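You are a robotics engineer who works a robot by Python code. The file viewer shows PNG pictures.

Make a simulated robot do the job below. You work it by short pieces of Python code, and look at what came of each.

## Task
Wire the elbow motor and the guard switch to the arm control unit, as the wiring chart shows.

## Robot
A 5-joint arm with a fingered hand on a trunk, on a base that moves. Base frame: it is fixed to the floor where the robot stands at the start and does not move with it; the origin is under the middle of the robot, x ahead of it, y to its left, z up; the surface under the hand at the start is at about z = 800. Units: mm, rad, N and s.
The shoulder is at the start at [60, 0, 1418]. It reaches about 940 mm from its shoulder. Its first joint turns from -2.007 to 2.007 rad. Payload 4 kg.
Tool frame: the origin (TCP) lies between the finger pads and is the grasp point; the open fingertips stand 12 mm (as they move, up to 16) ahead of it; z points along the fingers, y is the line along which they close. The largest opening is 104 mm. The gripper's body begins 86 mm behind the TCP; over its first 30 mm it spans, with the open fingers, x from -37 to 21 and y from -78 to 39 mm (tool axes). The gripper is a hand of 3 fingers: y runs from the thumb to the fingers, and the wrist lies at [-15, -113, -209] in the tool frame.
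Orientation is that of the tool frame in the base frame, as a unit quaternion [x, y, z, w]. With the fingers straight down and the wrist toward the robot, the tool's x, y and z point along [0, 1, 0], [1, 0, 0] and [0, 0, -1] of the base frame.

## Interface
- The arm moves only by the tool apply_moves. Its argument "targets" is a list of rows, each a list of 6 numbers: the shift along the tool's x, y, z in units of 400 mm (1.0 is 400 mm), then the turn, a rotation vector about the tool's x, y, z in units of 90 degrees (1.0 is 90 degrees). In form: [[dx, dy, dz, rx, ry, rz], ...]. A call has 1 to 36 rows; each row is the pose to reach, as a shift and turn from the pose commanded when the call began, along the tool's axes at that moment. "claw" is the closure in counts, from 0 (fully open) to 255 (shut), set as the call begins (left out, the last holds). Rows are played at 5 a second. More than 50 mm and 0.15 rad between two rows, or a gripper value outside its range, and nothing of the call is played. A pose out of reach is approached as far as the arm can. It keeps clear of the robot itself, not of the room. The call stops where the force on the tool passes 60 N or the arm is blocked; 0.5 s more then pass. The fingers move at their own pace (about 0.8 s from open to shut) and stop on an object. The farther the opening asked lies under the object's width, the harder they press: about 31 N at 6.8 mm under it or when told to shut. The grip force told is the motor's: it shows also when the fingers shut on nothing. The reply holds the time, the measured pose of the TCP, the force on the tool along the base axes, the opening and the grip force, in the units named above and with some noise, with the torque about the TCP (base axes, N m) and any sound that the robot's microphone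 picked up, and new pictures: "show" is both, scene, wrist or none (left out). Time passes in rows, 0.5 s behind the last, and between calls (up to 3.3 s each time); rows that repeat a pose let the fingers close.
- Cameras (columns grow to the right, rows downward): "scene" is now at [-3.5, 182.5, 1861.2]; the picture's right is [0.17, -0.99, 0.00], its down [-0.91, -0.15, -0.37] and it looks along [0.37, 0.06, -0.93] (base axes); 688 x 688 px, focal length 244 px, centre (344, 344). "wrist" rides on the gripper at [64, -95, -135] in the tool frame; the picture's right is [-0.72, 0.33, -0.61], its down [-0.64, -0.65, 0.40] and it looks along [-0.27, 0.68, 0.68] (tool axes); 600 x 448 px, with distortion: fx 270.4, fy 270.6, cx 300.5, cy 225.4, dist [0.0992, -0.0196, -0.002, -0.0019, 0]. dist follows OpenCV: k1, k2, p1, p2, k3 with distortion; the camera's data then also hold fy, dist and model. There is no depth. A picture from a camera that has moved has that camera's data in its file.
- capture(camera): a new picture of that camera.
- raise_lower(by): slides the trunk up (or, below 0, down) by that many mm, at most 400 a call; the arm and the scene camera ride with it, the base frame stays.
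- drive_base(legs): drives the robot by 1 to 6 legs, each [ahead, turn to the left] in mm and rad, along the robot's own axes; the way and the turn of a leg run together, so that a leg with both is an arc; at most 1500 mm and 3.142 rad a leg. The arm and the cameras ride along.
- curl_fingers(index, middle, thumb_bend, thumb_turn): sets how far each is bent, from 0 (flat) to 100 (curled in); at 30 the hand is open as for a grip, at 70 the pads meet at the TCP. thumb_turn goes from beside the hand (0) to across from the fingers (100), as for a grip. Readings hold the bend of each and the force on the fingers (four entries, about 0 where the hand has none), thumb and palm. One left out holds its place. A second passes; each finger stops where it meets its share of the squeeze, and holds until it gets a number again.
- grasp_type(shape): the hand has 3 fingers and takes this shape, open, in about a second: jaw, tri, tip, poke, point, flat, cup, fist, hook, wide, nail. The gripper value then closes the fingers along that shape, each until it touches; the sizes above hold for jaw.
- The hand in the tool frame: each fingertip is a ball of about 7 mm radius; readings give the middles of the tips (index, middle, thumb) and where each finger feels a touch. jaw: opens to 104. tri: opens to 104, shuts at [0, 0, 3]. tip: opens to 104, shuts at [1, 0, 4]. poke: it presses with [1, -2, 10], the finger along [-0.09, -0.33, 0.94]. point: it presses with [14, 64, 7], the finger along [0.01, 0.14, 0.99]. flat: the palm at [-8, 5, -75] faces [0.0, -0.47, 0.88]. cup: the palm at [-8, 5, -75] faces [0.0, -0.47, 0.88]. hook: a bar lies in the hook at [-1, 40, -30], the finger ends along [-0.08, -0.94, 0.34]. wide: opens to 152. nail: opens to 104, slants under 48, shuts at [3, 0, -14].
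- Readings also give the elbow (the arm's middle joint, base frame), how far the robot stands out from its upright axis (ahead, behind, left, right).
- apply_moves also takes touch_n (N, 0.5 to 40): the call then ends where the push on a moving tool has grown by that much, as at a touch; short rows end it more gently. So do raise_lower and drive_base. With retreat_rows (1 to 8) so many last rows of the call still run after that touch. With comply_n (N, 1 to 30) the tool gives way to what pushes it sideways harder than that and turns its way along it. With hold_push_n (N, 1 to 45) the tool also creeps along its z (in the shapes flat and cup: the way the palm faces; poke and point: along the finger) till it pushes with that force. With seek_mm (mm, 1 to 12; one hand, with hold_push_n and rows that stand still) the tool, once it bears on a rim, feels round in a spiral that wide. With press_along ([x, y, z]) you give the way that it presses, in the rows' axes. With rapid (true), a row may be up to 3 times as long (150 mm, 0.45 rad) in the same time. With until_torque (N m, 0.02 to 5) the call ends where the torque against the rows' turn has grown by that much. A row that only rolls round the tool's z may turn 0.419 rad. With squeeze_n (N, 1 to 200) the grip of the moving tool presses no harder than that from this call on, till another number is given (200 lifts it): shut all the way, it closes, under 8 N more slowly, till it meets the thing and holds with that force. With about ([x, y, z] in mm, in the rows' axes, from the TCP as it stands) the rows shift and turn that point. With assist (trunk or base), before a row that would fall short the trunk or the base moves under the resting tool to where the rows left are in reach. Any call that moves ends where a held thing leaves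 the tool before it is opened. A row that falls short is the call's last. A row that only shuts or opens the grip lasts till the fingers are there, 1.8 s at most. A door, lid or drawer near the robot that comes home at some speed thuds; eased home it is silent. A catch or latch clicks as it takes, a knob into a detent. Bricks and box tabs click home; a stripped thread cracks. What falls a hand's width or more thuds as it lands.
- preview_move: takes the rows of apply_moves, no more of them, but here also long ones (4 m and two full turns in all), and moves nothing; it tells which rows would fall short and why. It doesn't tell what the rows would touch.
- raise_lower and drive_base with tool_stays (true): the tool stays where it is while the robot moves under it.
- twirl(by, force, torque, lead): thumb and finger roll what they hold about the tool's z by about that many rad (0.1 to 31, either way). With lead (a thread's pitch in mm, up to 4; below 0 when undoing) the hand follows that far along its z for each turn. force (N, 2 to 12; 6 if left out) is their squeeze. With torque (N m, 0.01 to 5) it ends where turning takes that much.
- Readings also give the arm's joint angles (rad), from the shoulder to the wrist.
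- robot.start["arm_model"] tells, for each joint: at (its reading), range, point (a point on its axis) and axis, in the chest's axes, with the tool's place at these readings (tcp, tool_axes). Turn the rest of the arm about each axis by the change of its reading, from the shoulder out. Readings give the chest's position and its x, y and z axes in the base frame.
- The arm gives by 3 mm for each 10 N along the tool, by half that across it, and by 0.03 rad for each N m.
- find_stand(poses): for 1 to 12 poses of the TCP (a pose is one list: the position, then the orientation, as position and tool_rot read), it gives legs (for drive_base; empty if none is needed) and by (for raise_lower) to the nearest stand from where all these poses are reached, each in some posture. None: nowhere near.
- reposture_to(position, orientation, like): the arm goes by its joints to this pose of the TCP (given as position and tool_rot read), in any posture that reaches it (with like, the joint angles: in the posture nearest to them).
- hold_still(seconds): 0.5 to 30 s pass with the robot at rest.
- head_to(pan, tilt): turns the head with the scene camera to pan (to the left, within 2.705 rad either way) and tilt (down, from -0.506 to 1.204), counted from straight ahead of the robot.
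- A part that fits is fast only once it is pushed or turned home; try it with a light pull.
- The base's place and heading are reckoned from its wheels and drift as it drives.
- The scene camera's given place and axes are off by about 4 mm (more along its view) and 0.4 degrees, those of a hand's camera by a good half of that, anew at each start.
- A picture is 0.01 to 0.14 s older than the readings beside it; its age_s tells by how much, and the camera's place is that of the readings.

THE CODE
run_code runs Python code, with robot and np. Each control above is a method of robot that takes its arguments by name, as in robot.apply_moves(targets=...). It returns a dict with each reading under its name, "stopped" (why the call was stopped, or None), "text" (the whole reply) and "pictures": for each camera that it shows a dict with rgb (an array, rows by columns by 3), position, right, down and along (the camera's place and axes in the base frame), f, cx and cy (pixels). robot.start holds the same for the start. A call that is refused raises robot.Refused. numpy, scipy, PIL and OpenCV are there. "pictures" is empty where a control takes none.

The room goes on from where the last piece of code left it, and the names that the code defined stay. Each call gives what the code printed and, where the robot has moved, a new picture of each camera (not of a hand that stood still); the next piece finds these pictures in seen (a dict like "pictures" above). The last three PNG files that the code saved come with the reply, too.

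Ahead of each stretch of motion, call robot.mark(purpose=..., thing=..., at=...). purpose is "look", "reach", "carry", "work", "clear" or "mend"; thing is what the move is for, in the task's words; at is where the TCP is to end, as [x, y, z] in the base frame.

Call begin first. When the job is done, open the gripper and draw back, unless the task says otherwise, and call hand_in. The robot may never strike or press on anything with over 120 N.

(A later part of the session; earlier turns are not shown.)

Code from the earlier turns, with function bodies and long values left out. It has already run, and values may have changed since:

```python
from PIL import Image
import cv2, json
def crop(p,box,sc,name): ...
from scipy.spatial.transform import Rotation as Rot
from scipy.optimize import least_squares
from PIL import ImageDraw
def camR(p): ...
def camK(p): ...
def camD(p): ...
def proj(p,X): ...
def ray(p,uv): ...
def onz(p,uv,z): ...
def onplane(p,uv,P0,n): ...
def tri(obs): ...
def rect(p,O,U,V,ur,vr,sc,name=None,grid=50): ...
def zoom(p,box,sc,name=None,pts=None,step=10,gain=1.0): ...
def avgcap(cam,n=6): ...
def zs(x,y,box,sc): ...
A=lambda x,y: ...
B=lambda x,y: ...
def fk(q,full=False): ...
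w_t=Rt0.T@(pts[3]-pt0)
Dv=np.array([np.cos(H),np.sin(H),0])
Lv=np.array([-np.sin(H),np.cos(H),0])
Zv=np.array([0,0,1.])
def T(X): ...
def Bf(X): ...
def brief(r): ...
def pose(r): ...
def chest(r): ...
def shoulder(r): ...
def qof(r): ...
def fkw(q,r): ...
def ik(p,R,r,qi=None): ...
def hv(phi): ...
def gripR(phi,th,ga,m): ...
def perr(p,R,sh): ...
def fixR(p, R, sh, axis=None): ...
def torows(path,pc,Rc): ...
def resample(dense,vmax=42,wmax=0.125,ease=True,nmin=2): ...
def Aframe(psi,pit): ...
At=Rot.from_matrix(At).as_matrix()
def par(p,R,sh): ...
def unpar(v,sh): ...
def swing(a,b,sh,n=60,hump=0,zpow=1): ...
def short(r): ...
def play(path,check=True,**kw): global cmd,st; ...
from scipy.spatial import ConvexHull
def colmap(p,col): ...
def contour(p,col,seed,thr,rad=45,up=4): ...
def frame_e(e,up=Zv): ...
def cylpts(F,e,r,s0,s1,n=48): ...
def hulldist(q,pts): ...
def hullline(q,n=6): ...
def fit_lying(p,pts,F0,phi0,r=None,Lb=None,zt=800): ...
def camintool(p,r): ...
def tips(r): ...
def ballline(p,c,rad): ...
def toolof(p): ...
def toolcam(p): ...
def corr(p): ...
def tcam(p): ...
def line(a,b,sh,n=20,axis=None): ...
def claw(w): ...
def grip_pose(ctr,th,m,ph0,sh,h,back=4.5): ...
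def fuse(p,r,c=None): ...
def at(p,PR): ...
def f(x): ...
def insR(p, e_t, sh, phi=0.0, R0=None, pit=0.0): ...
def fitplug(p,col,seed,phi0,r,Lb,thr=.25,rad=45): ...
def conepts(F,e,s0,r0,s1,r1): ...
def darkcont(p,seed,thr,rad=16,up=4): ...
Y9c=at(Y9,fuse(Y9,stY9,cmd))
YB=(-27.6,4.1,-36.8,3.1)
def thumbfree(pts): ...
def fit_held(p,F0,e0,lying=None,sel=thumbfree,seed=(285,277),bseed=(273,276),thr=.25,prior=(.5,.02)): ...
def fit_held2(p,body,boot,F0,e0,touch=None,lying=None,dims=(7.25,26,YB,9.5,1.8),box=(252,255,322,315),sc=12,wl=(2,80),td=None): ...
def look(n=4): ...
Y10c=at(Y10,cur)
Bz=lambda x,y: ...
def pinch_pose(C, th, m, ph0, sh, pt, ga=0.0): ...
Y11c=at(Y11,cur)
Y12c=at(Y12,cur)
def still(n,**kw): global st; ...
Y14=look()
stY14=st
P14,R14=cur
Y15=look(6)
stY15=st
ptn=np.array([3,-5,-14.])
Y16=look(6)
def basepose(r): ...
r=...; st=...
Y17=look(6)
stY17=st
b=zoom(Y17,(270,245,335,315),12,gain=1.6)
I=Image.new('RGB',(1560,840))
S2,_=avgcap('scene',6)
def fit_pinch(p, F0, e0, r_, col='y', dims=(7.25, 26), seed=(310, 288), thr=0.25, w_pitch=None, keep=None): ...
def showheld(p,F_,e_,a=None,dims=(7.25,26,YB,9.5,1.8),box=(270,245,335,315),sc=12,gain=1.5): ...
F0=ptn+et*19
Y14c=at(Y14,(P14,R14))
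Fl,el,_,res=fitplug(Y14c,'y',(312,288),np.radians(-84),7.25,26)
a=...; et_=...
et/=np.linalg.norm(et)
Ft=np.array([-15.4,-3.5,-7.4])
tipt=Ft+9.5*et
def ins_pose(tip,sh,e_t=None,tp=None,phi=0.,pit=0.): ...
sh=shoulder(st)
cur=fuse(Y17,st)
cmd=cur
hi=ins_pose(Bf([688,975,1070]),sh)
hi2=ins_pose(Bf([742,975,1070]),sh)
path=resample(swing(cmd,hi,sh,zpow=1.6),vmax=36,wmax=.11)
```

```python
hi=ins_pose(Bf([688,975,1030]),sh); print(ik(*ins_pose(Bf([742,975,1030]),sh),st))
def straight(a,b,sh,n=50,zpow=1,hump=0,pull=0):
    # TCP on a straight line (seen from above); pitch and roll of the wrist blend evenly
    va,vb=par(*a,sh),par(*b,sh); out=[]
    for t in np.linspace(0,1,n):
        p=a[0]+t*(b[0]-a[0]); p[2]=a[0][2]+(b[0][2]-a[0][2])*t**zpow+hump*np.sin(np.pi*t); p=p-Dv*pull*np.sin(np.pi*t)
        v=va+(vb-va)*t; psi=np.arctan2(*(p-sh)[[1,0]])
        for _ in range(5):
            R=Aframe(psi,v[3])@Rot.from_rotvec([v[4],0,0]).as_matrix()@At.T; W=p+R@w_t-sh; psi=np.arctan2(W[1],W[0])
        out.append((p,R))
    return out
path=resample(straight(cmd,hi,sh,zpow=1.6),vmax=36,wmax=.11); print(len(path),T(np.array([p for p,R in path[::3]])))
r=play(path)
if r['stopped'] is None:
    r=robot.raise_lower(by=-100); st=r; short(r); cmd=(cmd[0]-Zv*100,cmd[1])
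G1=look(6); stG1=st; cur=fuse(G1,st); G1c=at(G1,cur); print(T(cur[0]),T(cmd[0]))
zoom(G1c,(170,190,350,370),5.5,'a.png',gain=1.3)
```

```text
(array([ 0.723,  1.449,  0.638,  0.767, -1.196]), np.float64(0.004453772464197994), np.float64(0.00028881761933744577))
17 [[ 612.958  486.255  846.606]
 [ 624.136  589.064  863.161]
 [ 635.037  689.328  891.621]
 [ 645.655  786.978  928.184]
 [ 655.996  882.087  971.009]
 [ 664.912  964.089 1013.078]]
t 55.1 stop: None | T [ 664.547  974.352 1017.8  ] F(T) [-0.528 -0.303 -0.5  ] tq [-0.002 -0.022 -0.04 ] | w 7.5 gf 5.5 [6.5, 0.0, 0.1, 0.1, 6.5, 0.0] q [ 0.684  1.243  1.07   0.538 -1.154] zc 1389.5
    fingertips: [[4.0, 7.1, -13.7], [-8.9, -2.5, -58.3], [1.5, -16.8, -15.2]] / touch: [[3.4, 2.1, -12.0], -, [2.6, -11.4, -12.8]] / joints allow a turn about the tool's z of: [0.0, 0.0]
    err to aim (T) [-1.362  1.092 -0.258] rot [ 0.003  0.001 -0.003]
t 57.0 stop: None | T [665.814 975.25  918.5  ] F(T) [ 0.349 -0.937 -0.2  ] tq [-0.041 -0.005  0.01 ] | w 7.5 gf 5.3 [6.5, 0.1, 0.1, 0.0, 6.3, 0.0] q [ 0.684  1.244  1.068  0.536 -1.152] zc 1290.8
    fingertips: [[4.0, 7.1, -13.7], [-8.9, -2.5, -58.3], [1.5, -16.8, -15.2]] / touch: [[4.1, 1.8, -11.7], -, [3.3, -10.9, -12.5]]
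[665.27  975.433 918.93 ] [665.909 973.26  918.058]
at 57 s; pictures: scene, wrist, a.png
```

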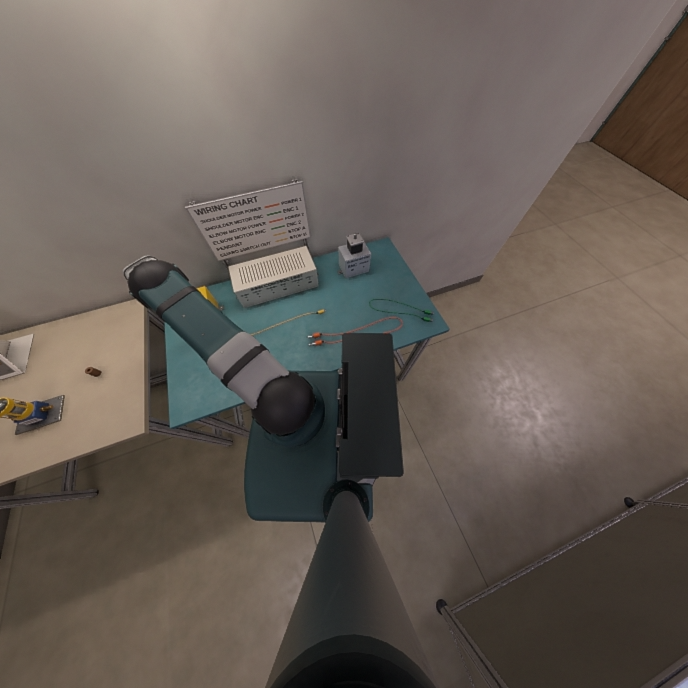

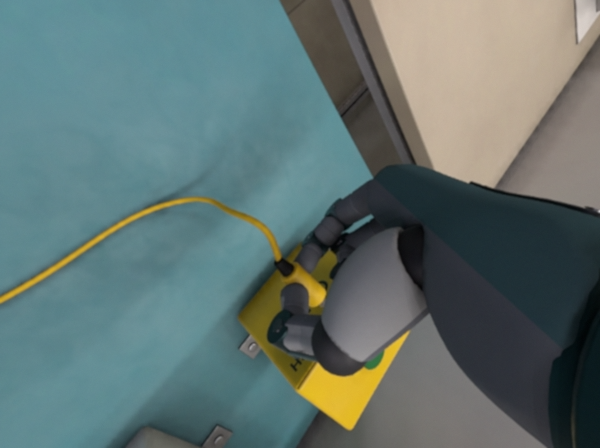

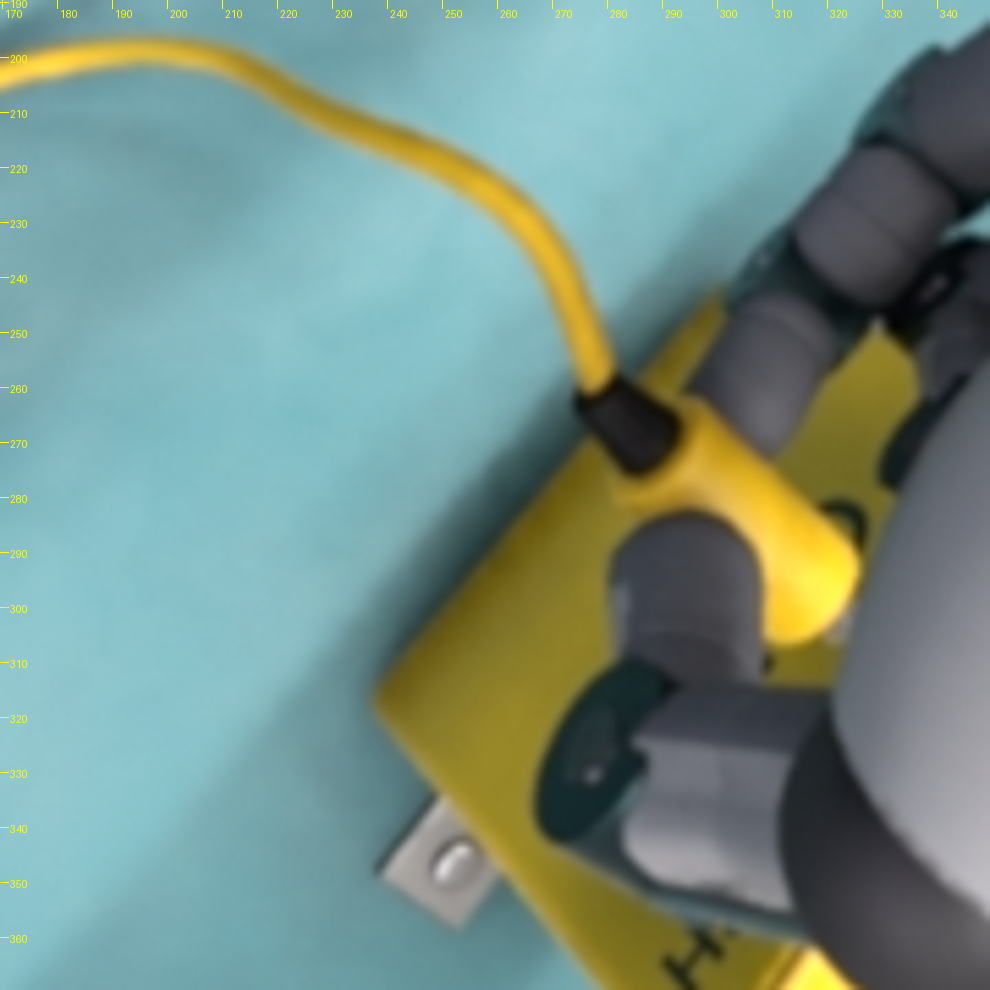

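```python
Gz=lambda x,y:zs(x,y,(170,190),5.5)
bl=[T(onz(G1c,Gz(*xy),800)) for xy in [(372,703),(450,598),(560,470),(650,365),(720,290)]]; print(np.array(bl))
Dg=np.mean([b[0] for b in bl[1:]])
print(T(onplane(G1c,(297.5,389),Bf([Dg,0,0]),Dv)), T(onplane(G1c,(322,284),Bf([Dg,0,0]),Dv)))
hole=Bf([Dg,bl[0][1]+54,850]); print(T(hole),proj(G1c,hole))
pts_=[]; 
I=zoom(G1c,(200,180,400,380),5,gain=1.2); d=ImageDraw.Draw(I)
for gap,dl,dz in [(40,0,80),(20,0,80),(10,0,80),(10,0,60),(10,0,40),(20,0,100),(20,-20,40),(20,-25,25),(15,-20,15),(10,-15,10),(10,-20,0),(10,-15,20),(5,-15,5),(25,-30,20),(20,25,60),(10,20,50),(10,15,30),(30,-30,30),(40,-45,40),(40,-45,20)]:
    PR=ins_pose(hole-Dv*gap+Lv*dl+Zv*dz,sh); u,v=proj(at(G1,PR),hole)[0]; x,y=(u-200+.5)*5,(v-180+.5)*5
    d.ellipse([x-4,y-4,x+4,y+4],outline=(255,0,0)); d.text((x+5,y),'%d,%d,%d'%(gap,dl,dz),fill=(255,255,255))
I.save('a.png')
```

```text
[[ 729.119  926.644  800.   ]
 [ 726.929  949.872  800.   ]
 [ 726.801  982.026  800.   ]
 [ 726.639 1010.28   800.   ]
 [ 727.61  1032.508  800.   ]]
[726.995 928.146 919.002] [ 726.995 1000.211  874.514]
[726.995 980.644 850.   ] [[294.085 291.618]]
at 57 s; pictures: a.png
```

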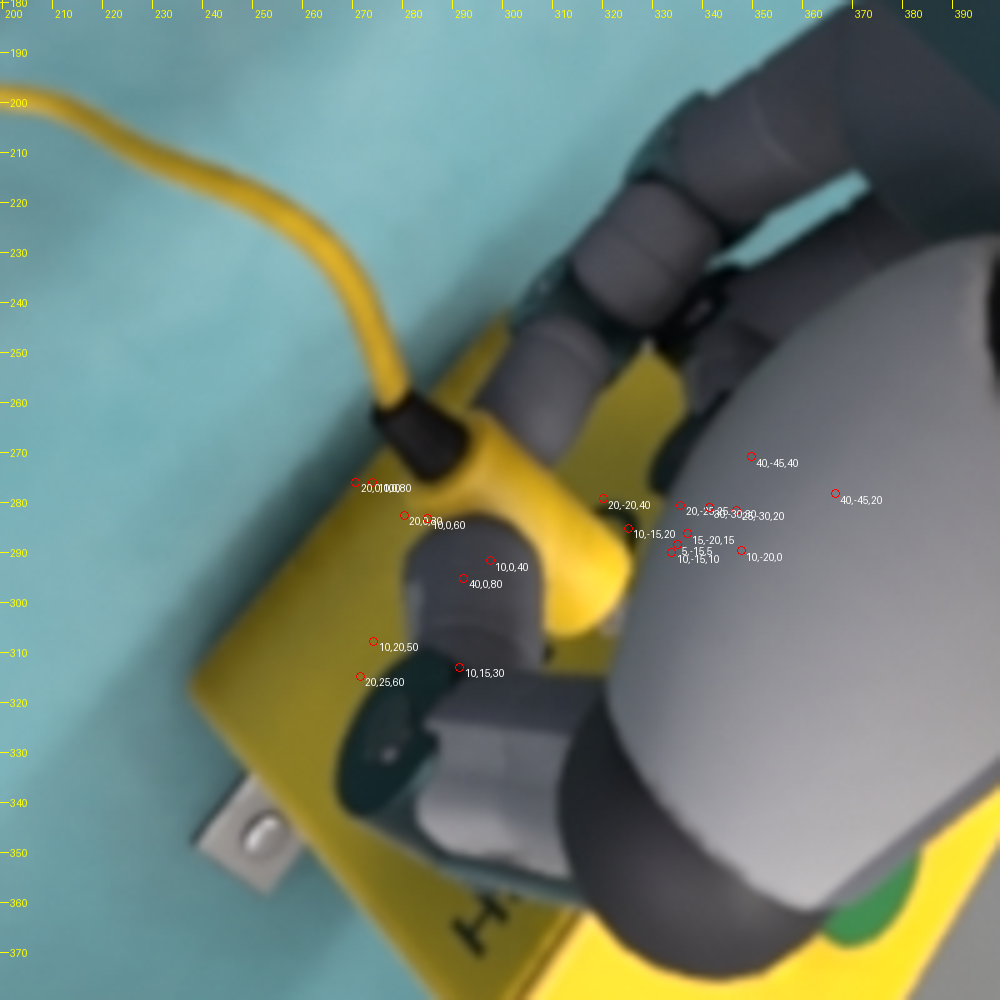

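```python
def shifted(r,dz):
    q=dict(r); q['chest position']=list(np.array(r['chest position'])+[0,0,dz]); return q
sh=shoulder(st)
for dz in (-40,-60,-80): print(dz,ik(*ins_pose(hole+Dv*11,sh),shifted(st,dz)))
cmd=(cur[0]*.5+cmd[0]*.5,Rot.from_matrix([cur[1],cmd[1]]).mean().as_matrix())
v1=ins_pose(hole-Dv*16-Lv*29+Zv*102,sh); print(proj(at(G1,(v1[0]-Zv*60,v1[1])),hole))
r=play(resample(straight(cmd,v1,sh),vmax=20,wmax=.1))
r=robot.raise_lower(by=-60); st=r; short(r); cmd=(cmd[0]-Zv*60,cmd[1])
G2=look(6); stG2=st; cur=fuse(G2,st); G2c=at(G2,cur); print(T(cur[0]),T(cmd[0]))
zoom(G2c,(270,230,350,320),11,'a.png',gain=1.3,pts=proj(G2c,hole))
```

```text
-40 (array([ 0.713,  1.578,  0.5  ,  0.775, -1.186]), np.float64(0.002447942137995685), np.float64(0.00015777055721929946))
-60 (array([ 0.713,  1.506,  0.586,  0.761, -1.186]), np.float64(0.0024682350767972587), np.float64(0.00015907782878111124))
-80 (array([ 0.713,  1.445,  0.649,  0.759, -1.186]), np.float64(0.002488528438322078), np.float64(0.00016038511025451166))
[[323.233 267.155]]
t 58.0 stop: None | T [687.514 949.605 941.   ] F(T) [-0.142 -0.479 -0.2  ] tq [-0.009 -0.003 -0.01 ] | w 7.5 gf 5.6 [6.7, 0.0, 0.0, 0.0, 6.3, 0.0] q [ 0.733  1.229  1.028  0.602 -1.206] zc 1290.8
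    fingertips: [[4.0, 7.1, -13.7], [-8.9, -2.5, -58.3], [1.5, -16.8, -15.2]] / touch: [[3.9, 1.7, -11.8], -, [2.8, -11.2, -14.5]] / joints allow a turn about the tool's z of: [0.0, 0.0]
    err to aim (T) [-1.39  -0.114  0.913] rot [ 0.     0.007 -0.002]
t 59.4 stop: None | T [688.789 949.333 879.5  ] F(T) [0.037 0.761 0.1  ] tq [ 0.003 -0.009  0.03 ] | w 7.5 gf 5.1 [6.6, 0.0, 0.0, 0.0, 6.4, 0.0] q [ 0.733  1.229  1.028  0.602 -1.208] zc 1231.5
    fingertips: [[4.0, 7.1, -13.7], [-8.9, -2.5, -58.3], [1.5, -16.8, -15.2]] / touch: [[3.6, 1.5, -12.2], -, [3.3, -10.7, -13.5]]
[688.469 949.556 880.181] [688.903 949.719 880.087]
at 59 s; pictures: scene, wrist, a.png
```

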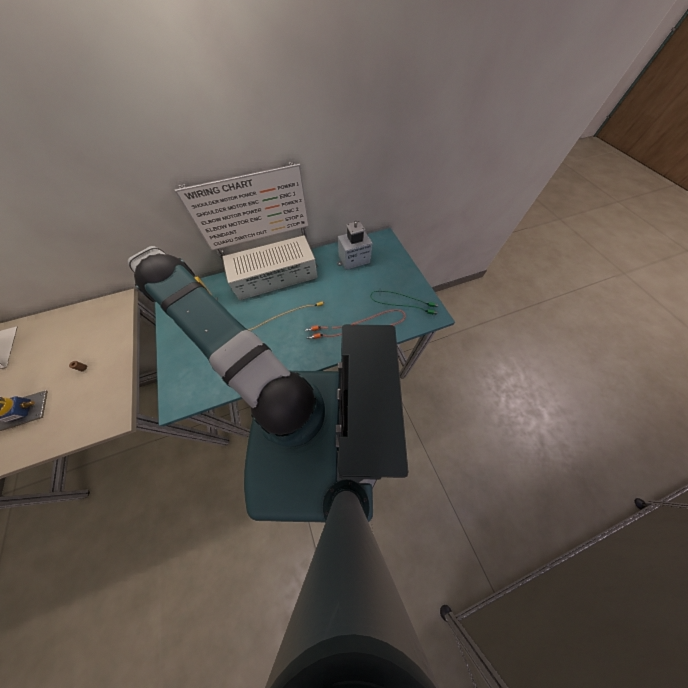

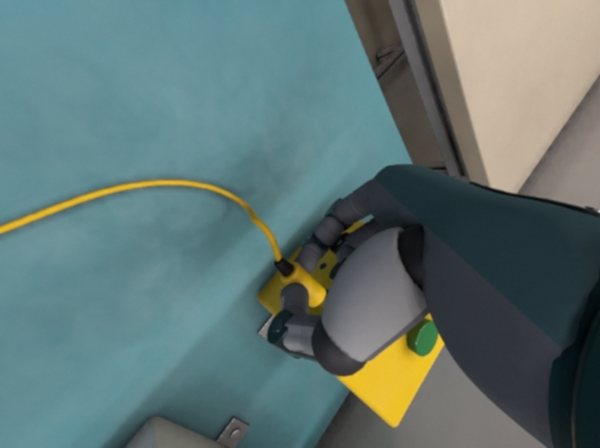

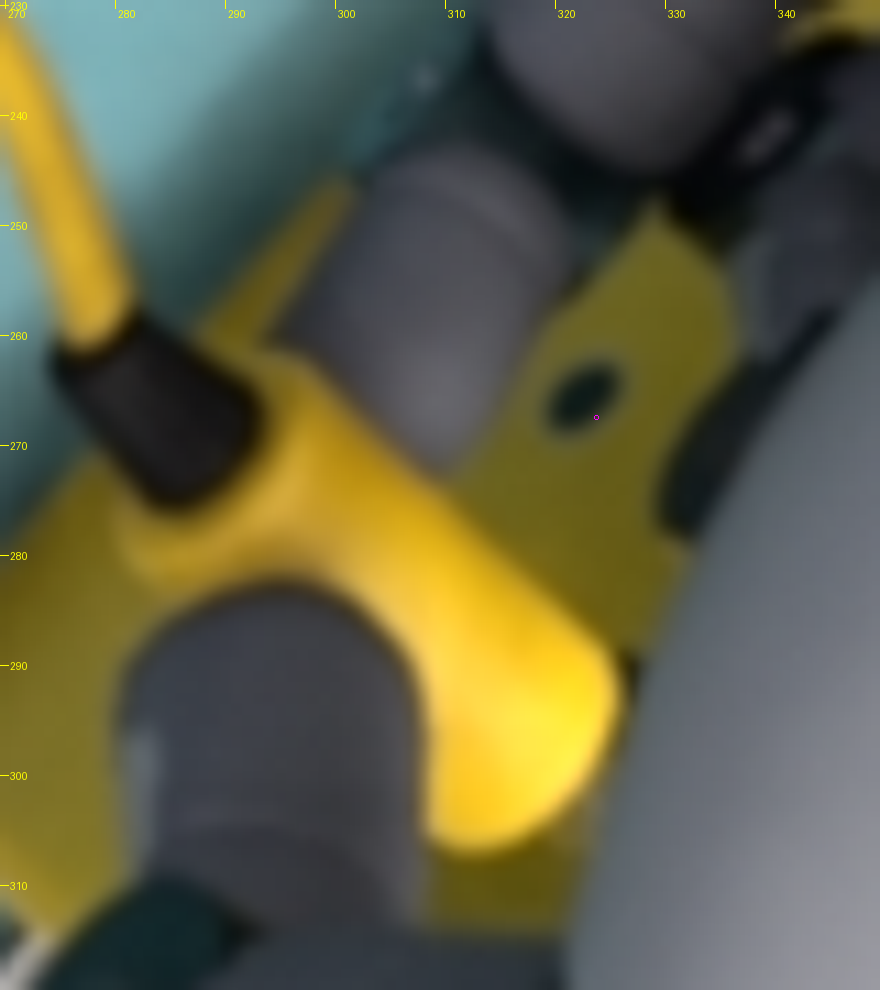

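```python
def blob(p,uv,rad=7):
    a=np.asarray(p['rgb'],float).sum(2); u,v=int(round(uv[0])),int(round(uv[1])); sub=a[v-rad:v+rad+1,u-rad:u+rad+1]
    yy,xx=np.mgrid[v-rad:v+rad+1,u-rad:u+rad+1]; rr=np.hypot(xx-uv[0],yy-uv[1]); bg=np.median(sub[(rr>rad-1.5)&(rr<=rad)]); lo=sub[rr<3].min()
    w=np.clip((bg-sub)/(bg-lo)-.35,0,None); n,lab=cv2.connectedComponents((w>0).astype(np.uint8)); w=w*(lab==lab[rad,rad])*(rr<=rad)
    return np.array([(w*xx).sum(),(w*yy).sum()])/w.sum()
uv=blob(G2,(322.6,265.7),6); print(uv)
G2c=at(G2,fuse(G2,st,cmd))
print(T(onplane(G2c,uv,Bf([Dg,0,0]),Dv)),T(onz(G2c,uv,850)))
print([T(onz(G2c,q,800)) for q in [(256.5,297),(270,278.5),(300,245.5)]])
h1=onplane(G2c,uv,Bf([Dg,0,0]),Dv); h2=onz(G2c,uv,850); hole=.3*h1+.7*h2; print(T(hole))
Ft,et_,a=fit_pinch(G1,Ft,et,stG1,thr=.62); print(Ft,et_)
goal=ins_pose(hole-Dv*6,sh)
r=play(resample(straight(cmd,goal,sh,pull=2),vmax=16,wmax=.1),claw=255,squeeze_n=25)
G3=look(6); stG3=st; cur=fuse(G3,st,cmd); G3c=at(G3,cur); print(T(cur[0]),T(cmd[0]))
a=showheld(G2,Ft,et); b=showheld(G3,Ft,et)
I=Image.new('RGB',(1560,840)); I.paste(a,(0,0)); I.paste(b,(780,0)); I.save('a.png'); print(proj(G3c,hole))
```

```text
[322.532 265.674]
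[726.995 981.598 847.545] [724.984 980.874 850.   ]
[array([729.191, 927.026, 800.   ]), array([726.792, 947.425, 800.   ]), array([727.425, 990.823, 800.   ])]
[725.587 981.091 849.264]
sd [0.412 0.334 0.336 0.045 0.058] med 1.3356447863789969
[-13.681  -7.947 -15.391] [-0.98  -0.119 -0.16 ]
t 60.8 stop: None | T [696.627 978.174 838.1  ] F(T) [0.704 0.689 0.3  ] tq [ 0.003 -0.009 -0.01 ] | w 5.1 gf 11.2 [14.2, 0.0, 0.1, 0.0, 14.1, 0.1] q [ 0.702  1.414  0.78   0.663 -1.175] zc 1231.6
    fingertips: [[2.6, 7.9, -13.1], [-8.9, -1.9, -59.2], [2.9, -14.7, -14.6]] / touch: [[3.4, 3.8, -11.6], -, [2.7, -9.8, -12.4]] / joints allow a turn about the tool's z of: [0.0, 0.0]
    err to aim (T) [-0.869 -1.118  0.769] rot [-0.004  0.006 -0.   ]
[696.71  978.797 837.953] [697.496 979.292 837.331]
[[327.245 309.778]]
at 61 s; pictures: scene, wrist, a.png
```

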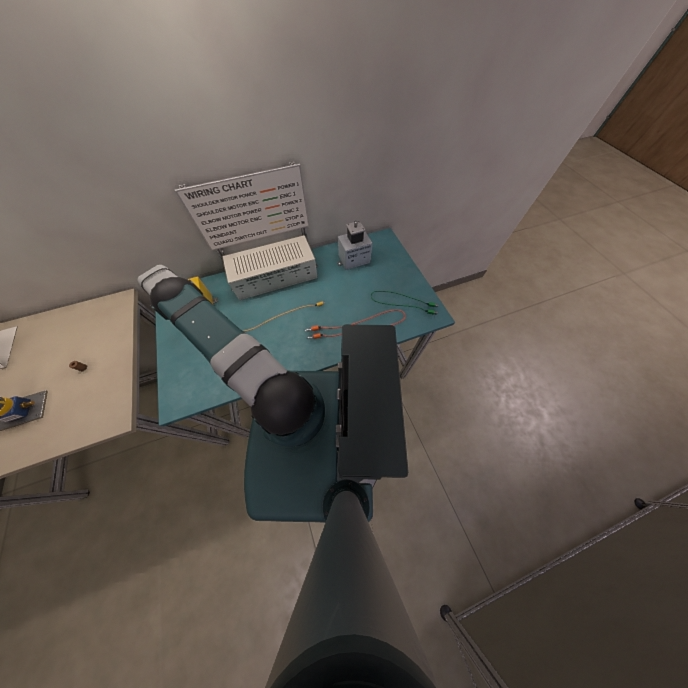

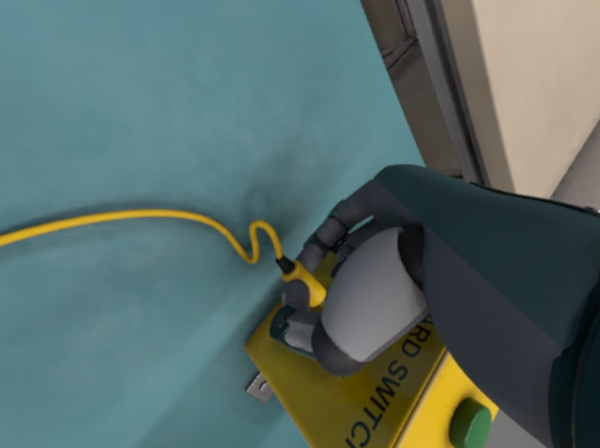

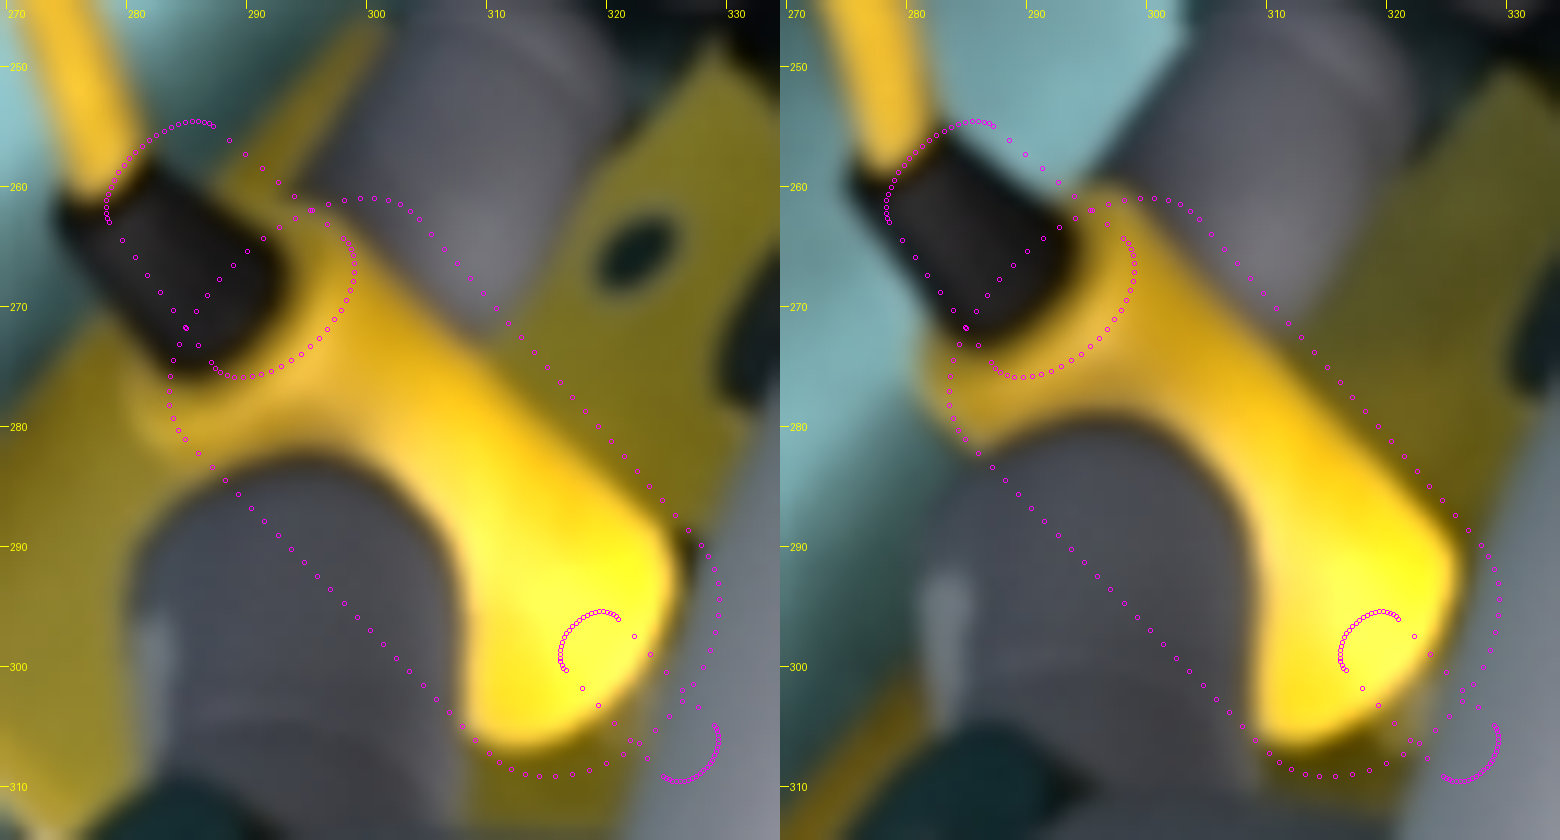

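```python
from scipy.ndimage import map_coordinates
def hullsamples(q,step=1.5):
    h=ConvexHull(q); V=q[h.vertices]; V=np.r_[V,V[:1]]; d=np.r_[0,np.cumsum(np.linalg.norm(np.diff(V,axis=0),axis=1))]
    t=np.arange(0,d[-1],step); P=np.stack([np.interp(t,d,V[:,k]) for k in (0,1)],1)
    E=h.equations; i=(P@E[:,:2].T+E[:,2]).argmax(1); return P,E[i,:2]
def findedges(p,P,N,rng=2.5,ming=9):
    a=np.asarray(p['rgb'],float); s_=np.arange(-rng-1,rng+1.01,.25); X=P[:,None,:]+s_[None,:,None]*N[:,None,:]
    v=np.stack([map_coordinates(a[...,c],[X[...,1],X[...,0]],order=3,mode='nearest') for c in range(3)],-1)
    g=np.linalg.norm(v[:,8:]-v[:,:-8],axis=2)/2; sc=s_[4:-4]; i=g.argmax(1); ok=(i>0)&(i<len(sc)-1)&(g.max(1)>ming)
    w=np.clip(g-.75*g.max(1,keepdims=True),0,None)*(np.abs(sc[None]-sc[i][:,None])<1.3); off=(w*sc).sum(1)/np.maximum(w.sum(1),1e-9)
    return (P+off[:,None]*N)[ok]
def edgefit(p,shapes,x0,vis,extra=None,xs=None,rngs=(3,2,1.5,1.5)):
    # shapes(x) -> list of 3-D point sets (convex parts); vis(k,P,hulls) -> mask of usable outline samples
    x=np.array(x0,float)
    for rng in rngs:
        hs=[proj(p,s_) for s_ in shapes(x)]; E=[]
        for k,h in enumerate(hs):
            P,N=hullsamples(h); m=vis(k,P,hs); E.append(findedges(p,P[m],N[m],rng) if m.any() else np.zeros((0,2)))
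        def f(x):
            d=np.concatenate([hulldist(proj(p,s_),e_) for s_,e_ in zip(shapes(x),E)])/.4
            d=np.sign(d)*np.sqrt(2*np.log1p(d*d/2))*.7
            return np.r_[d,extra(x)] if extra else d
        o=least_squares(f,x,x_scale=xs if xs is not None else 1.); x=o.x
    sd=np.sqrt(np.diag(np.linalg.pinv(o.jac.T@o.jac)))
    return x,sd,np.concatenate(E),np.median(np.abs(o.fun))
def drawfit(p,shp,E,box,sc=12,gain=1.4,extra=None):
    I=zoom(p,box,sc,pts=np.concatenate([hullline(proj(p,s_)) for s_ in shp]+([extra] if extra is not None else [])),gain=gain); d=ImageDraw.Draw(I)
    for u,v in E: x,y=(u-box[0]+.5)*sc,(v-box[1]+.5)*sc; d.ellipse([x-1.5,y-1.5,x+1.5,y+1.5],fill=(0,255,255))
    return I
def roundplug(F,e,d):
    r,L,bl,b0,b1=d; c=.9
    return [np.r_[cylpts(F,e,r,-L+c,-c),cylpts(F,e,r-c,-L,0)],conepts(F,e,-L,b0,-L-bl,b1)]
def vis_free(k,P,hs):
    if k==0: return hulldist(hs[1],P)>1.8
    return np.ones(len(P),bool)
for nm,pp,F_,ph_,box in [('a',Y10c,Bf([555.75,-35,807.25]),-76.8,(170,292,225,365)),('b',Y11c,Bf([555.66,-35.5,807.25]),-76.2,(236,252,300,310)),('c',Y9c,Bf([611.8,.9,807.25]),-60.85,(230,315,305,365)),('d',Y12c,Bf([555.7,-35.3,807.25]),-77,(270,245,335,315))]:
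    shp=lambda x:roundplug(np.array([x[0],x[1],800+x[3]]),hv(x[2]),x[3:])
    x,sd,E,res=edgefit(pp,shp,np.r_[F_[:2],np.radians(ph_),7.3,27.3,9.5,4.1,3.1],vis_free,xs=[1,1,.05,1,1,1,1,1]); print(nm,T([x[0],x[1],0]),np.degrees(x[2]),x[3:],res)
    if nm in 'ad': drawfit(pp,shp(x),E,box).save(nm+'.png')
```

```text
a [556.094 -35.373   0.   ] -76.13720378961872 [ 6.905 28.074  8.296  4.14   3.288] 0.23745135006900078
b [555.923 -36.202   0.   ] -76.47946764790967 [ 6.903 27.899  7.62   4.161  3.553] 0.2609787382251915
c [612.604  -0.129   0.   ] -59.926228595273294 [ 7.033 28.736  9.964  4.253  3.031] 0.167181016059195
d [556.182 -36.561   0.   ] -76.54886029341608 [ 6.924 28.582  9.881  4.184  2.999] 0.3653910386251776
at 61 s; pictures: a.png, d.png
```

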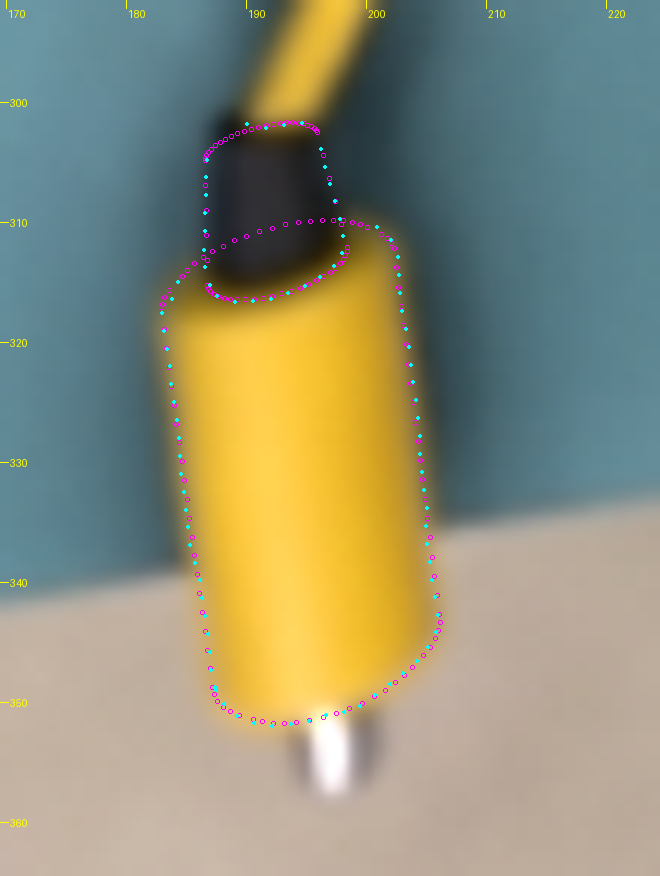

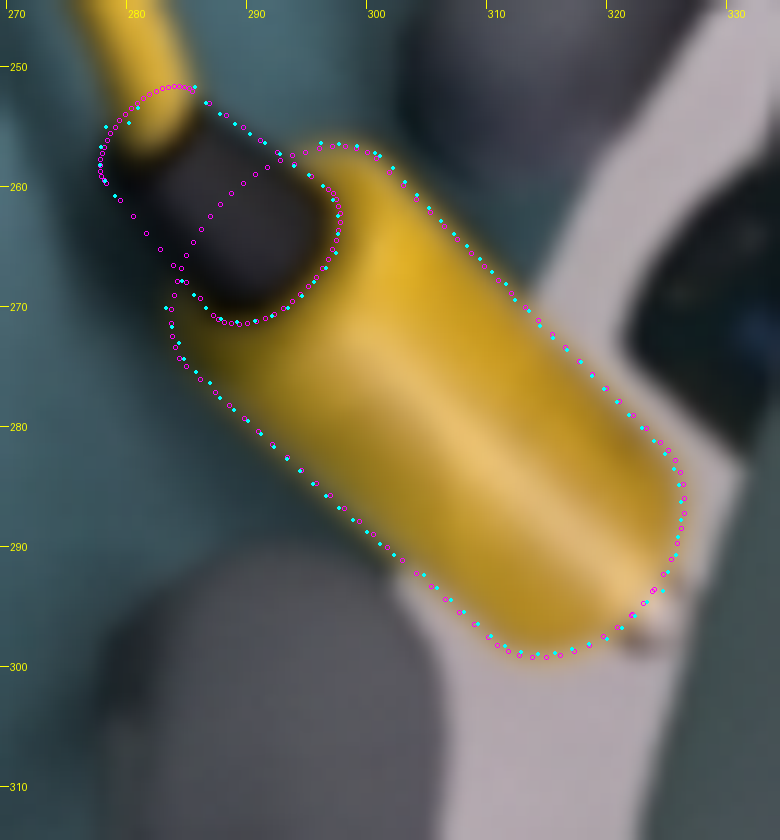

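```python
YD=(6.95,28.5,9.9,4.2,3.0); YP=8.7
def segd(P,a,b):
    a=np.array(a,float); b=np.array(b,float); t=np.clip((P-a)@(b-a)/((b-a)@(b-a)),0,1); return np.linalg.norm(P-a-t[:,None]*(b-a),axis=1)
def held_round(p,r_,F0,e0,D=YD,off=(0,.4,1.2),box=(270,245,335,315),prior=None):
    pc=tcam(p); M0=frame_e(e0,np.array([0,0,-1.])); tp=np.array(r_['fingertips'])[[0,2]]; tb=proj(pc,tp[1])[0]
    tc=np.array([t for t in r_['touch'] if t is not None and not isinstance(t,str)]) if 'touch' in r_ else tp
    def un(x):
        e=e0+M0[:,1]*x[3]+M0[:,2]*x[4]; e/=np.linalg.norm(e); return F0+M0@x[:3]-e0*20+e*20,e
    def vis(k,P,hs):
        m=(segd(P,tb,tb+[0,30])>17)&(P[:,0]<322+(310-P[:,1])*.3)
        return m&(hulldist(hs[1],P)>1.8) if k==0 else m
    def extra(x):
        F_,e_=un(x); c=tp.mean(0)+off-F_; c=c-e_*(c@e_)
        o=[c/.6]
        if prior is not None: o.append([(e_[2]-prior[0])/prior[1]])
        return np.concatenate(o)
    x,sd,E,res=edgefit(pc,lambda x:roundplug(*un(x),D),np.zeros(5),vis,extra,xs=[1,1,1,.05,.05]); F_,e_=un(x)
    print('F',F_,'e',e_,'sd',sd,'res %.2f'%res,len(E))
    return F_,e_,drawfit(pc,roundplug(F_,e_,D),E,box)
print(st['touch'])
F0=np.array([-16,-3.5,-7.4])
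for p_,r_ in [(Y14,stY14),(Y15,stY15),(Y17,stY17),(G2,stG2),(G3,stG3)]:
    Ft,et_,I=held_round(p_,r_,F0,et); print('   tip',Ft+YP*et_)
I.save('a.png'); print(tipt,et)
```

```text
[[3.4, 3.8, -11.6], None, [2.7, -9.8, -12.4]]
F [-16.361  -3.481  -7.627] e [-0.968  0.006  0.251] sd [0.394 0.336 0.372 0.009 0.01 ] res 0.17 77
   tip [-24.782  -3.43   -5.445]
F [-16.628  -3.107  -7.406] e [-0.968  0.092  0.233] sd [0.408 0.342 0.387 0.007 0.009] res 0.24 87
   tip [-25.05   -2.309  -5.377]
F [-16.183  -3.633  -7.651] e [-0.971  0.056  0.233] sd [0.401 0.337 0.381 0.008 0.01 ] res 0.28 83
   tip [-24.629  -3.145  -5.623]
F [-16.604  -3.51   -8.391] e [-0.975  0.08   0.207] sd [0.405 0.337 0.384 0.008 0.009] res 0.33 86
   tip [-25.086  -2.817  -6.586]
F [-17.076  -3.015  -7.901] e [-0.98   0.019  0.196] sd [0.393 0.332 0.372 0.008 0.01 ] res 0.34 86
   tip [-25.606  -2.85   -6.198]
[-24.529  -2.93   -4.835] [-0.961  0.06   0.27 ]
at 61 s; pictures: a.png
```

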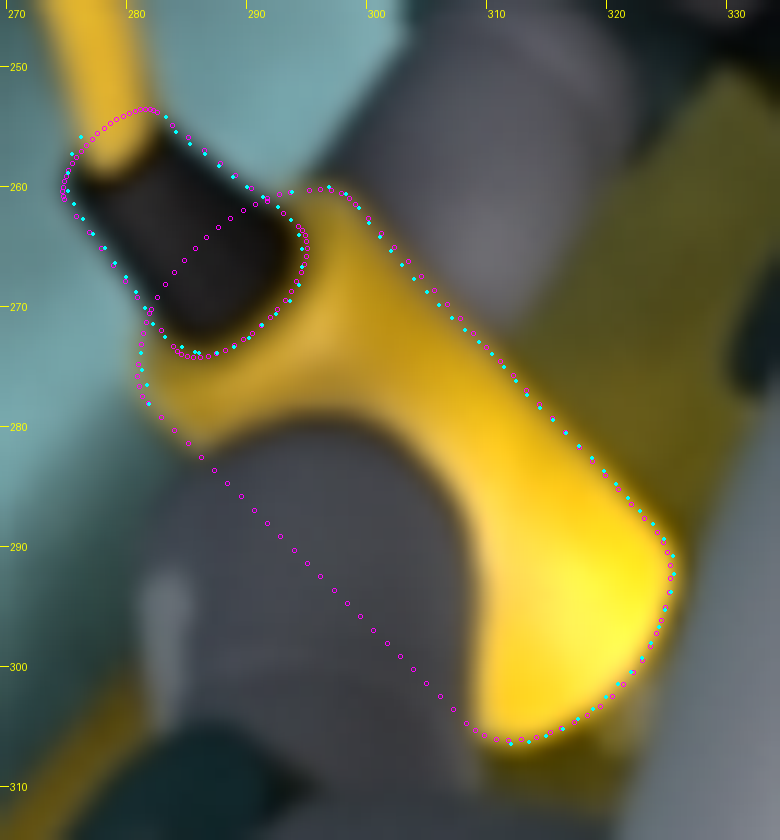

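```python
et=et_; tipt=Ft+YP*et
act=fuse(G3,st); dP=(act[0]-cmd[0])*.7; print(T(dP),'tip now',T(act[0]+act[1]@tipt),'hole',T(hole))
G3c=at(G3,act); print([T(onz(G3c,q,800)) for q in [(244.5,346),(262,323)]],T(onplane(G3c,(441,362),Bf([Dg,0,0]),Dv)))
def ip(tip,**k):
    p,R=ins_pose(tip,sh,**k); return p-dP,R
path=[ip(hole-Dv*g) for g in (5,3.5,2,0.5,-1,-2.5,-4,-5.5)]
robot.mark(purpose='work',thing='yellow plug into guard switch OUT',at=list(np.round(ip(hole+Dv*YP)[0])))
r=play(path,touch_n=3)
G4=look(6); stG4=st; act=fuse(G4,st)
Ft,et_,I=held_round(G4,st,Ft,et); I.save('a.png'); print('tip',T(act[0]+act[1]@(Ft+YP*et_)),'axis',T(act[1]@et_))
```

```text
[-0.734 -0.462  0.581] tip now [719.281 981.28  851.346] hole [725.587 981.091 849.264]
[array([729.866, 925.931, 800.   ]), array([728.779, 945.711, 800.   ])] [726.995 990.283 919.546]
t 62.9 stop: stopped in row 8: the force on the tool changed by as much as was asked; the commanded pose now lies on the row's line, as far along as the tool got | T [702.664 977.432 838.1  ] F(T) [-0.037 -0.761 -0.5  ] tq [ 0.003 -0.009 -0.03 ] | w 4.5 gf 18.3 [20.1, 0.1, 0.0, 0.0, 20.9, 0.0] q [ 0.707  1.63   0.33   0.99  -1.178] zc 1231.5
    fingertips: [[4.5, 8.5, -13.8], [-8.9, -1.9, -59.2], [2.7, -13.6, -13.2]] / touch: [[2.7, 3.2, -10.0], -, [1.6, -9.8, -12.0]] / joints allow a turn about the tool's z of: [0.0, 0.0] / stopped in row 8: the force on the tool changed by as much as was asked; the commanded pose now lies on the row's line, as far along as the tool got
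    err to aim (T) [-5.318 -1.009  0.562] rot [0.001 0.001 0.005]
F [-17.336  -4.139  -8.306] e [-0.989 -0.05   0.143] sd [0.328 0.319 0.374 0.009 0.011] res 0.27 87
tip [727.294 980.606 850.599] axis [ 0.996 -0.026  0.082]
at 63 s; pictures: scene, wrist, a.png
```

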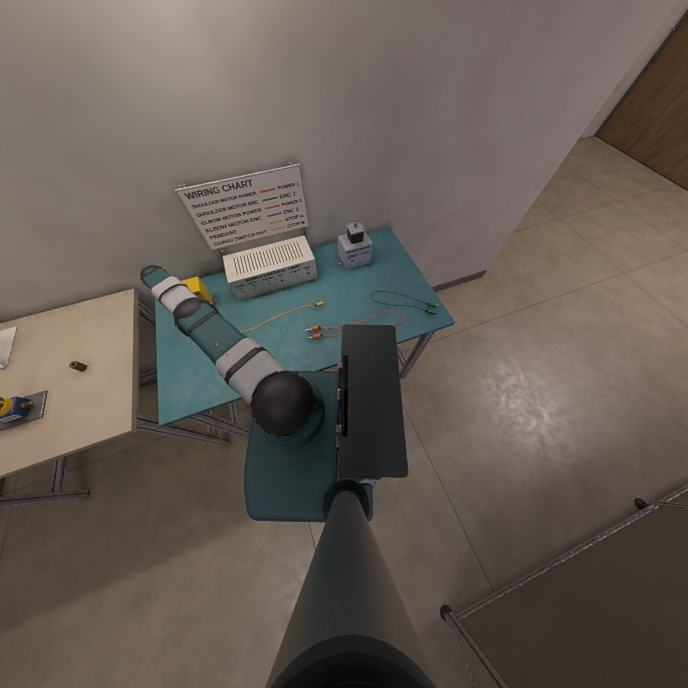

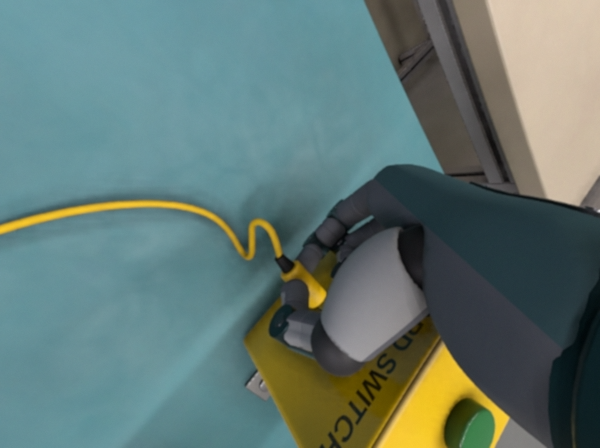

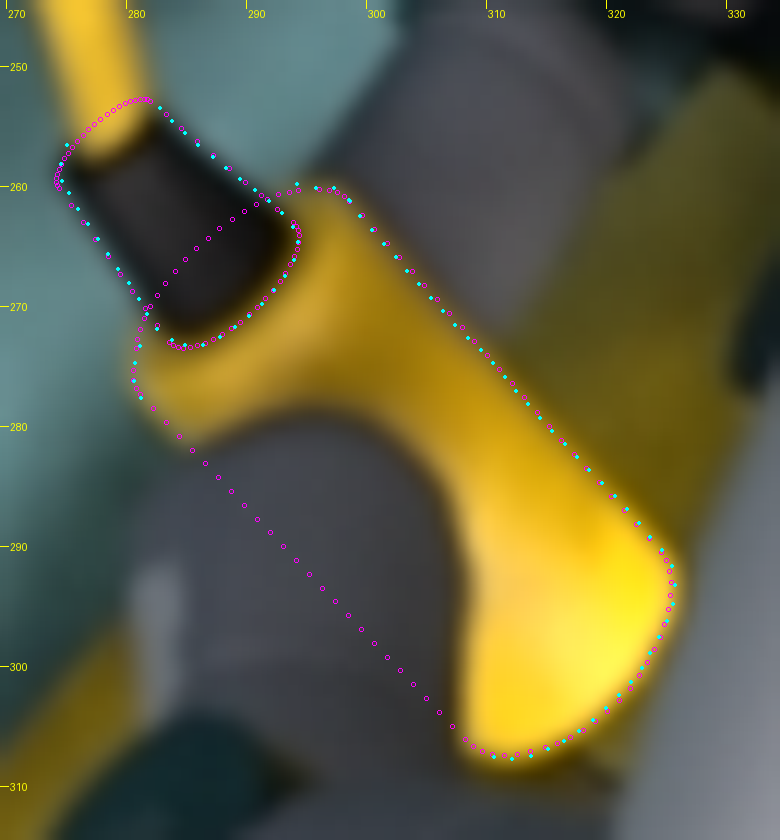

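```python
Dg=727.7; hole=onplane(G2c,uv,Bf([Dg,0,0]),Dv); hole[2]+=.5; print(T(hole))
tipt=Ft+YP*et_; emix=(et+et_)/np.linalg.norm(et+et_); et=et_
for g in (2,-9):
    PR=ins_pose(hole-Dv*g,sh,e_t=emix); print(ik(*PR,st),ik(*PR,shifted(st,-50))[0], T(PR[1]@et))
print(st['text'])
```

```text
[727.7   981.851 847.184]
(array([ 0.704,  1.691,  0.215,  1.073, -1.189]), np.float64(3.428445436799096), np.float64(0.01964173775553072)) [ 0.704  1.549  0.352  1.097 -1.187] [ 0.999 -0.014  0.041]
(array([ 0.711,  1.69 ,  0.215,  1.051, -1.199]), np.float64(7.604578444135839), np.float64(0.043265591080483806)) [ 0.711  1.618  0.215  1.146 -1.196] [ 0.999 -0.014  0.041]
time_s: 62.9
position: [999.3, 671.2, 838.1]
tool_rot: [0.149, 0.944, -0.289, 0.047]
ft_force: [-0.3, -0.7, -0.5]
ft_torque: [0.0, -0.01, -0.03]
grip_width: 4.5
grip_force: 18.3
shape: nail
bend: [75.0, 100.0, 50.0, 100.0]
finger forces: [20.1, 0.1, 0.0, 0.0, 20.9, 0.0]
fingertips: [[4.5, 8.5, -13.8], [-8.9, -1.9, -59.2], [2.7, -13.6, -13.2]]
touch: [[2.7, 3.2, -10.0], -, [1.6, -9.8, -12.0]]
joint angles: [0.707, 1.63, 0.0, 0.33, 0.0, 0.99, -1.178]
elbow: [642.0, 649.1, 1175.2]
joints allow a turn about the tool's z of: [0.0, 0.0]
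trunk travel left (down, up): [-744.0, 246.0]
robot x, y, heading: [268.9, 559.9, 0.844]
stands out: [652.0, 286.0, 326.0, 505.0]
chest position: [267.1, 559.1, 1231.5]
chest axes: [[0.6653, 0.7466, 0.0001], [-0.7466, 0.6653, 0.0001], [0.0, -0.0001, 1.0]]
head pan, tilt: [-1.55, 1.1]
stops so far: 1
stopped in row 8: the force on the tool changed by as much as was asked; the commanded pose now lies on the row's line, as far along as the tool got
at 63 s; pictures: none, as the robot has not moved
```

```python
hd=chest(st)[1][:,0]; shn=sh+hd*70
v2=ins_pose(hole-Dv*16-Lv*29+Zv*42,shn); v2b=(v2[0]-hd*70,v2[1]); print(ik(*v2b,st))
r2=dict(st); r2['chest position']=list(np.array(st['chest position'])+hd*70); print(ik(*ins_pose(hole+Dv*9,shn),r2))
cmd=(act[0]-dP,act[1]); b1=(cmd[0]-Dv*14,fixR(cmd[0]-Dv*14,cmd[1],sh))
robot.mark(purpose='mend',thing='yellow plug into guard switch OUT',at=list(np.round(v2[0])))
r=play(resample(straight(cmd,b1,sh,n=10)+straight(b1,v2b,sh,pull=5)[1:],vmax=22,wmax=.1),claw=255,squeeze_n=18)
r=robot.drive_base(legs=[[70,0]]); st=r; short(r); print(basepose(r))
sh=shoulder(st)
G5=look(6); stG5=st; act=fuse(G5,st); G5c=at(G5,act)
Ft,et_,I=held_round(G5,st,Ft,et); I.save('b.png')
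zoom(G5c,(240,220,350,330),9,'a.png',gain=1.3,pts=proj(G5c,hole))
```

```text
(array([ 0.804,  1.203,  1.081,  0.767, -1.301]), np.float64(0.00047669670433702943), np.float64(8.450111790407598e-05))
(array([ 0.779,  1.44 ,  0.719,  0.89 , -1.276]), np.float64(0.0004926693959541474), np.float64(9.101096249042976e-05))
t 65.1 stop: None | T [661.288 882.132 880.   ] F(T) [ 0.959 -0.284 -0.4  ] tq [ 0.044 -0.005  0.03 ] | w 6.2 gf 7.3 [10.4, 0.0, 0.0, 0.1, 10.1, 0.0] q [ 0.805  1.199  1.084  0.768 -1.302] zc 1231.6
    fingertips: [[4.5, 8.5, -13.8], [-8.9, -1.9, -59.2], [1.8, -15.3, -15.5]] / touch: [[2.6, 3.5, -11.5], -, [2.1, -10.8, -13.1]] / joints allow a turn about the tool's z of: [0.0, 0.0]
    err to aim (T) [-0.12  -2.005  1.466] rot [-0.002  0.002 -0.   ]
t 66.5 stop: None | T [685.336 949.436 880.3  ] F(T) [-0.34  -0.233  0.   ] tq [-0.006 -0.013  0.04 ] | w 6.7 gf 8.3 [8.8, 0.0, 0.0, 0.1, 8.5, 0.1] q [ 0.805  1.201  1.08   0.77  -1.3  ] zc 1231.7
    fingertips: [[4.1, 7.6, -12.7], [-8.9, -1.9, -59.2], [1.9, -16.4, -15.6]] / touch: [[3.4, 2.2, -13.0], -, [3.1, -10.6, -13.1]]
(array([  80.483,  680.963, 1231.7  ]), np.float64(68.84163634058275))
F [-17.444  -3.268  -8.821] e [-0.987  0.072  0.146] sd [0.306 0.352 0.42  0.008 0.01 ] res 0.30 89
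at 67 s; pictures: scene, wrist, b.png, a.png
```

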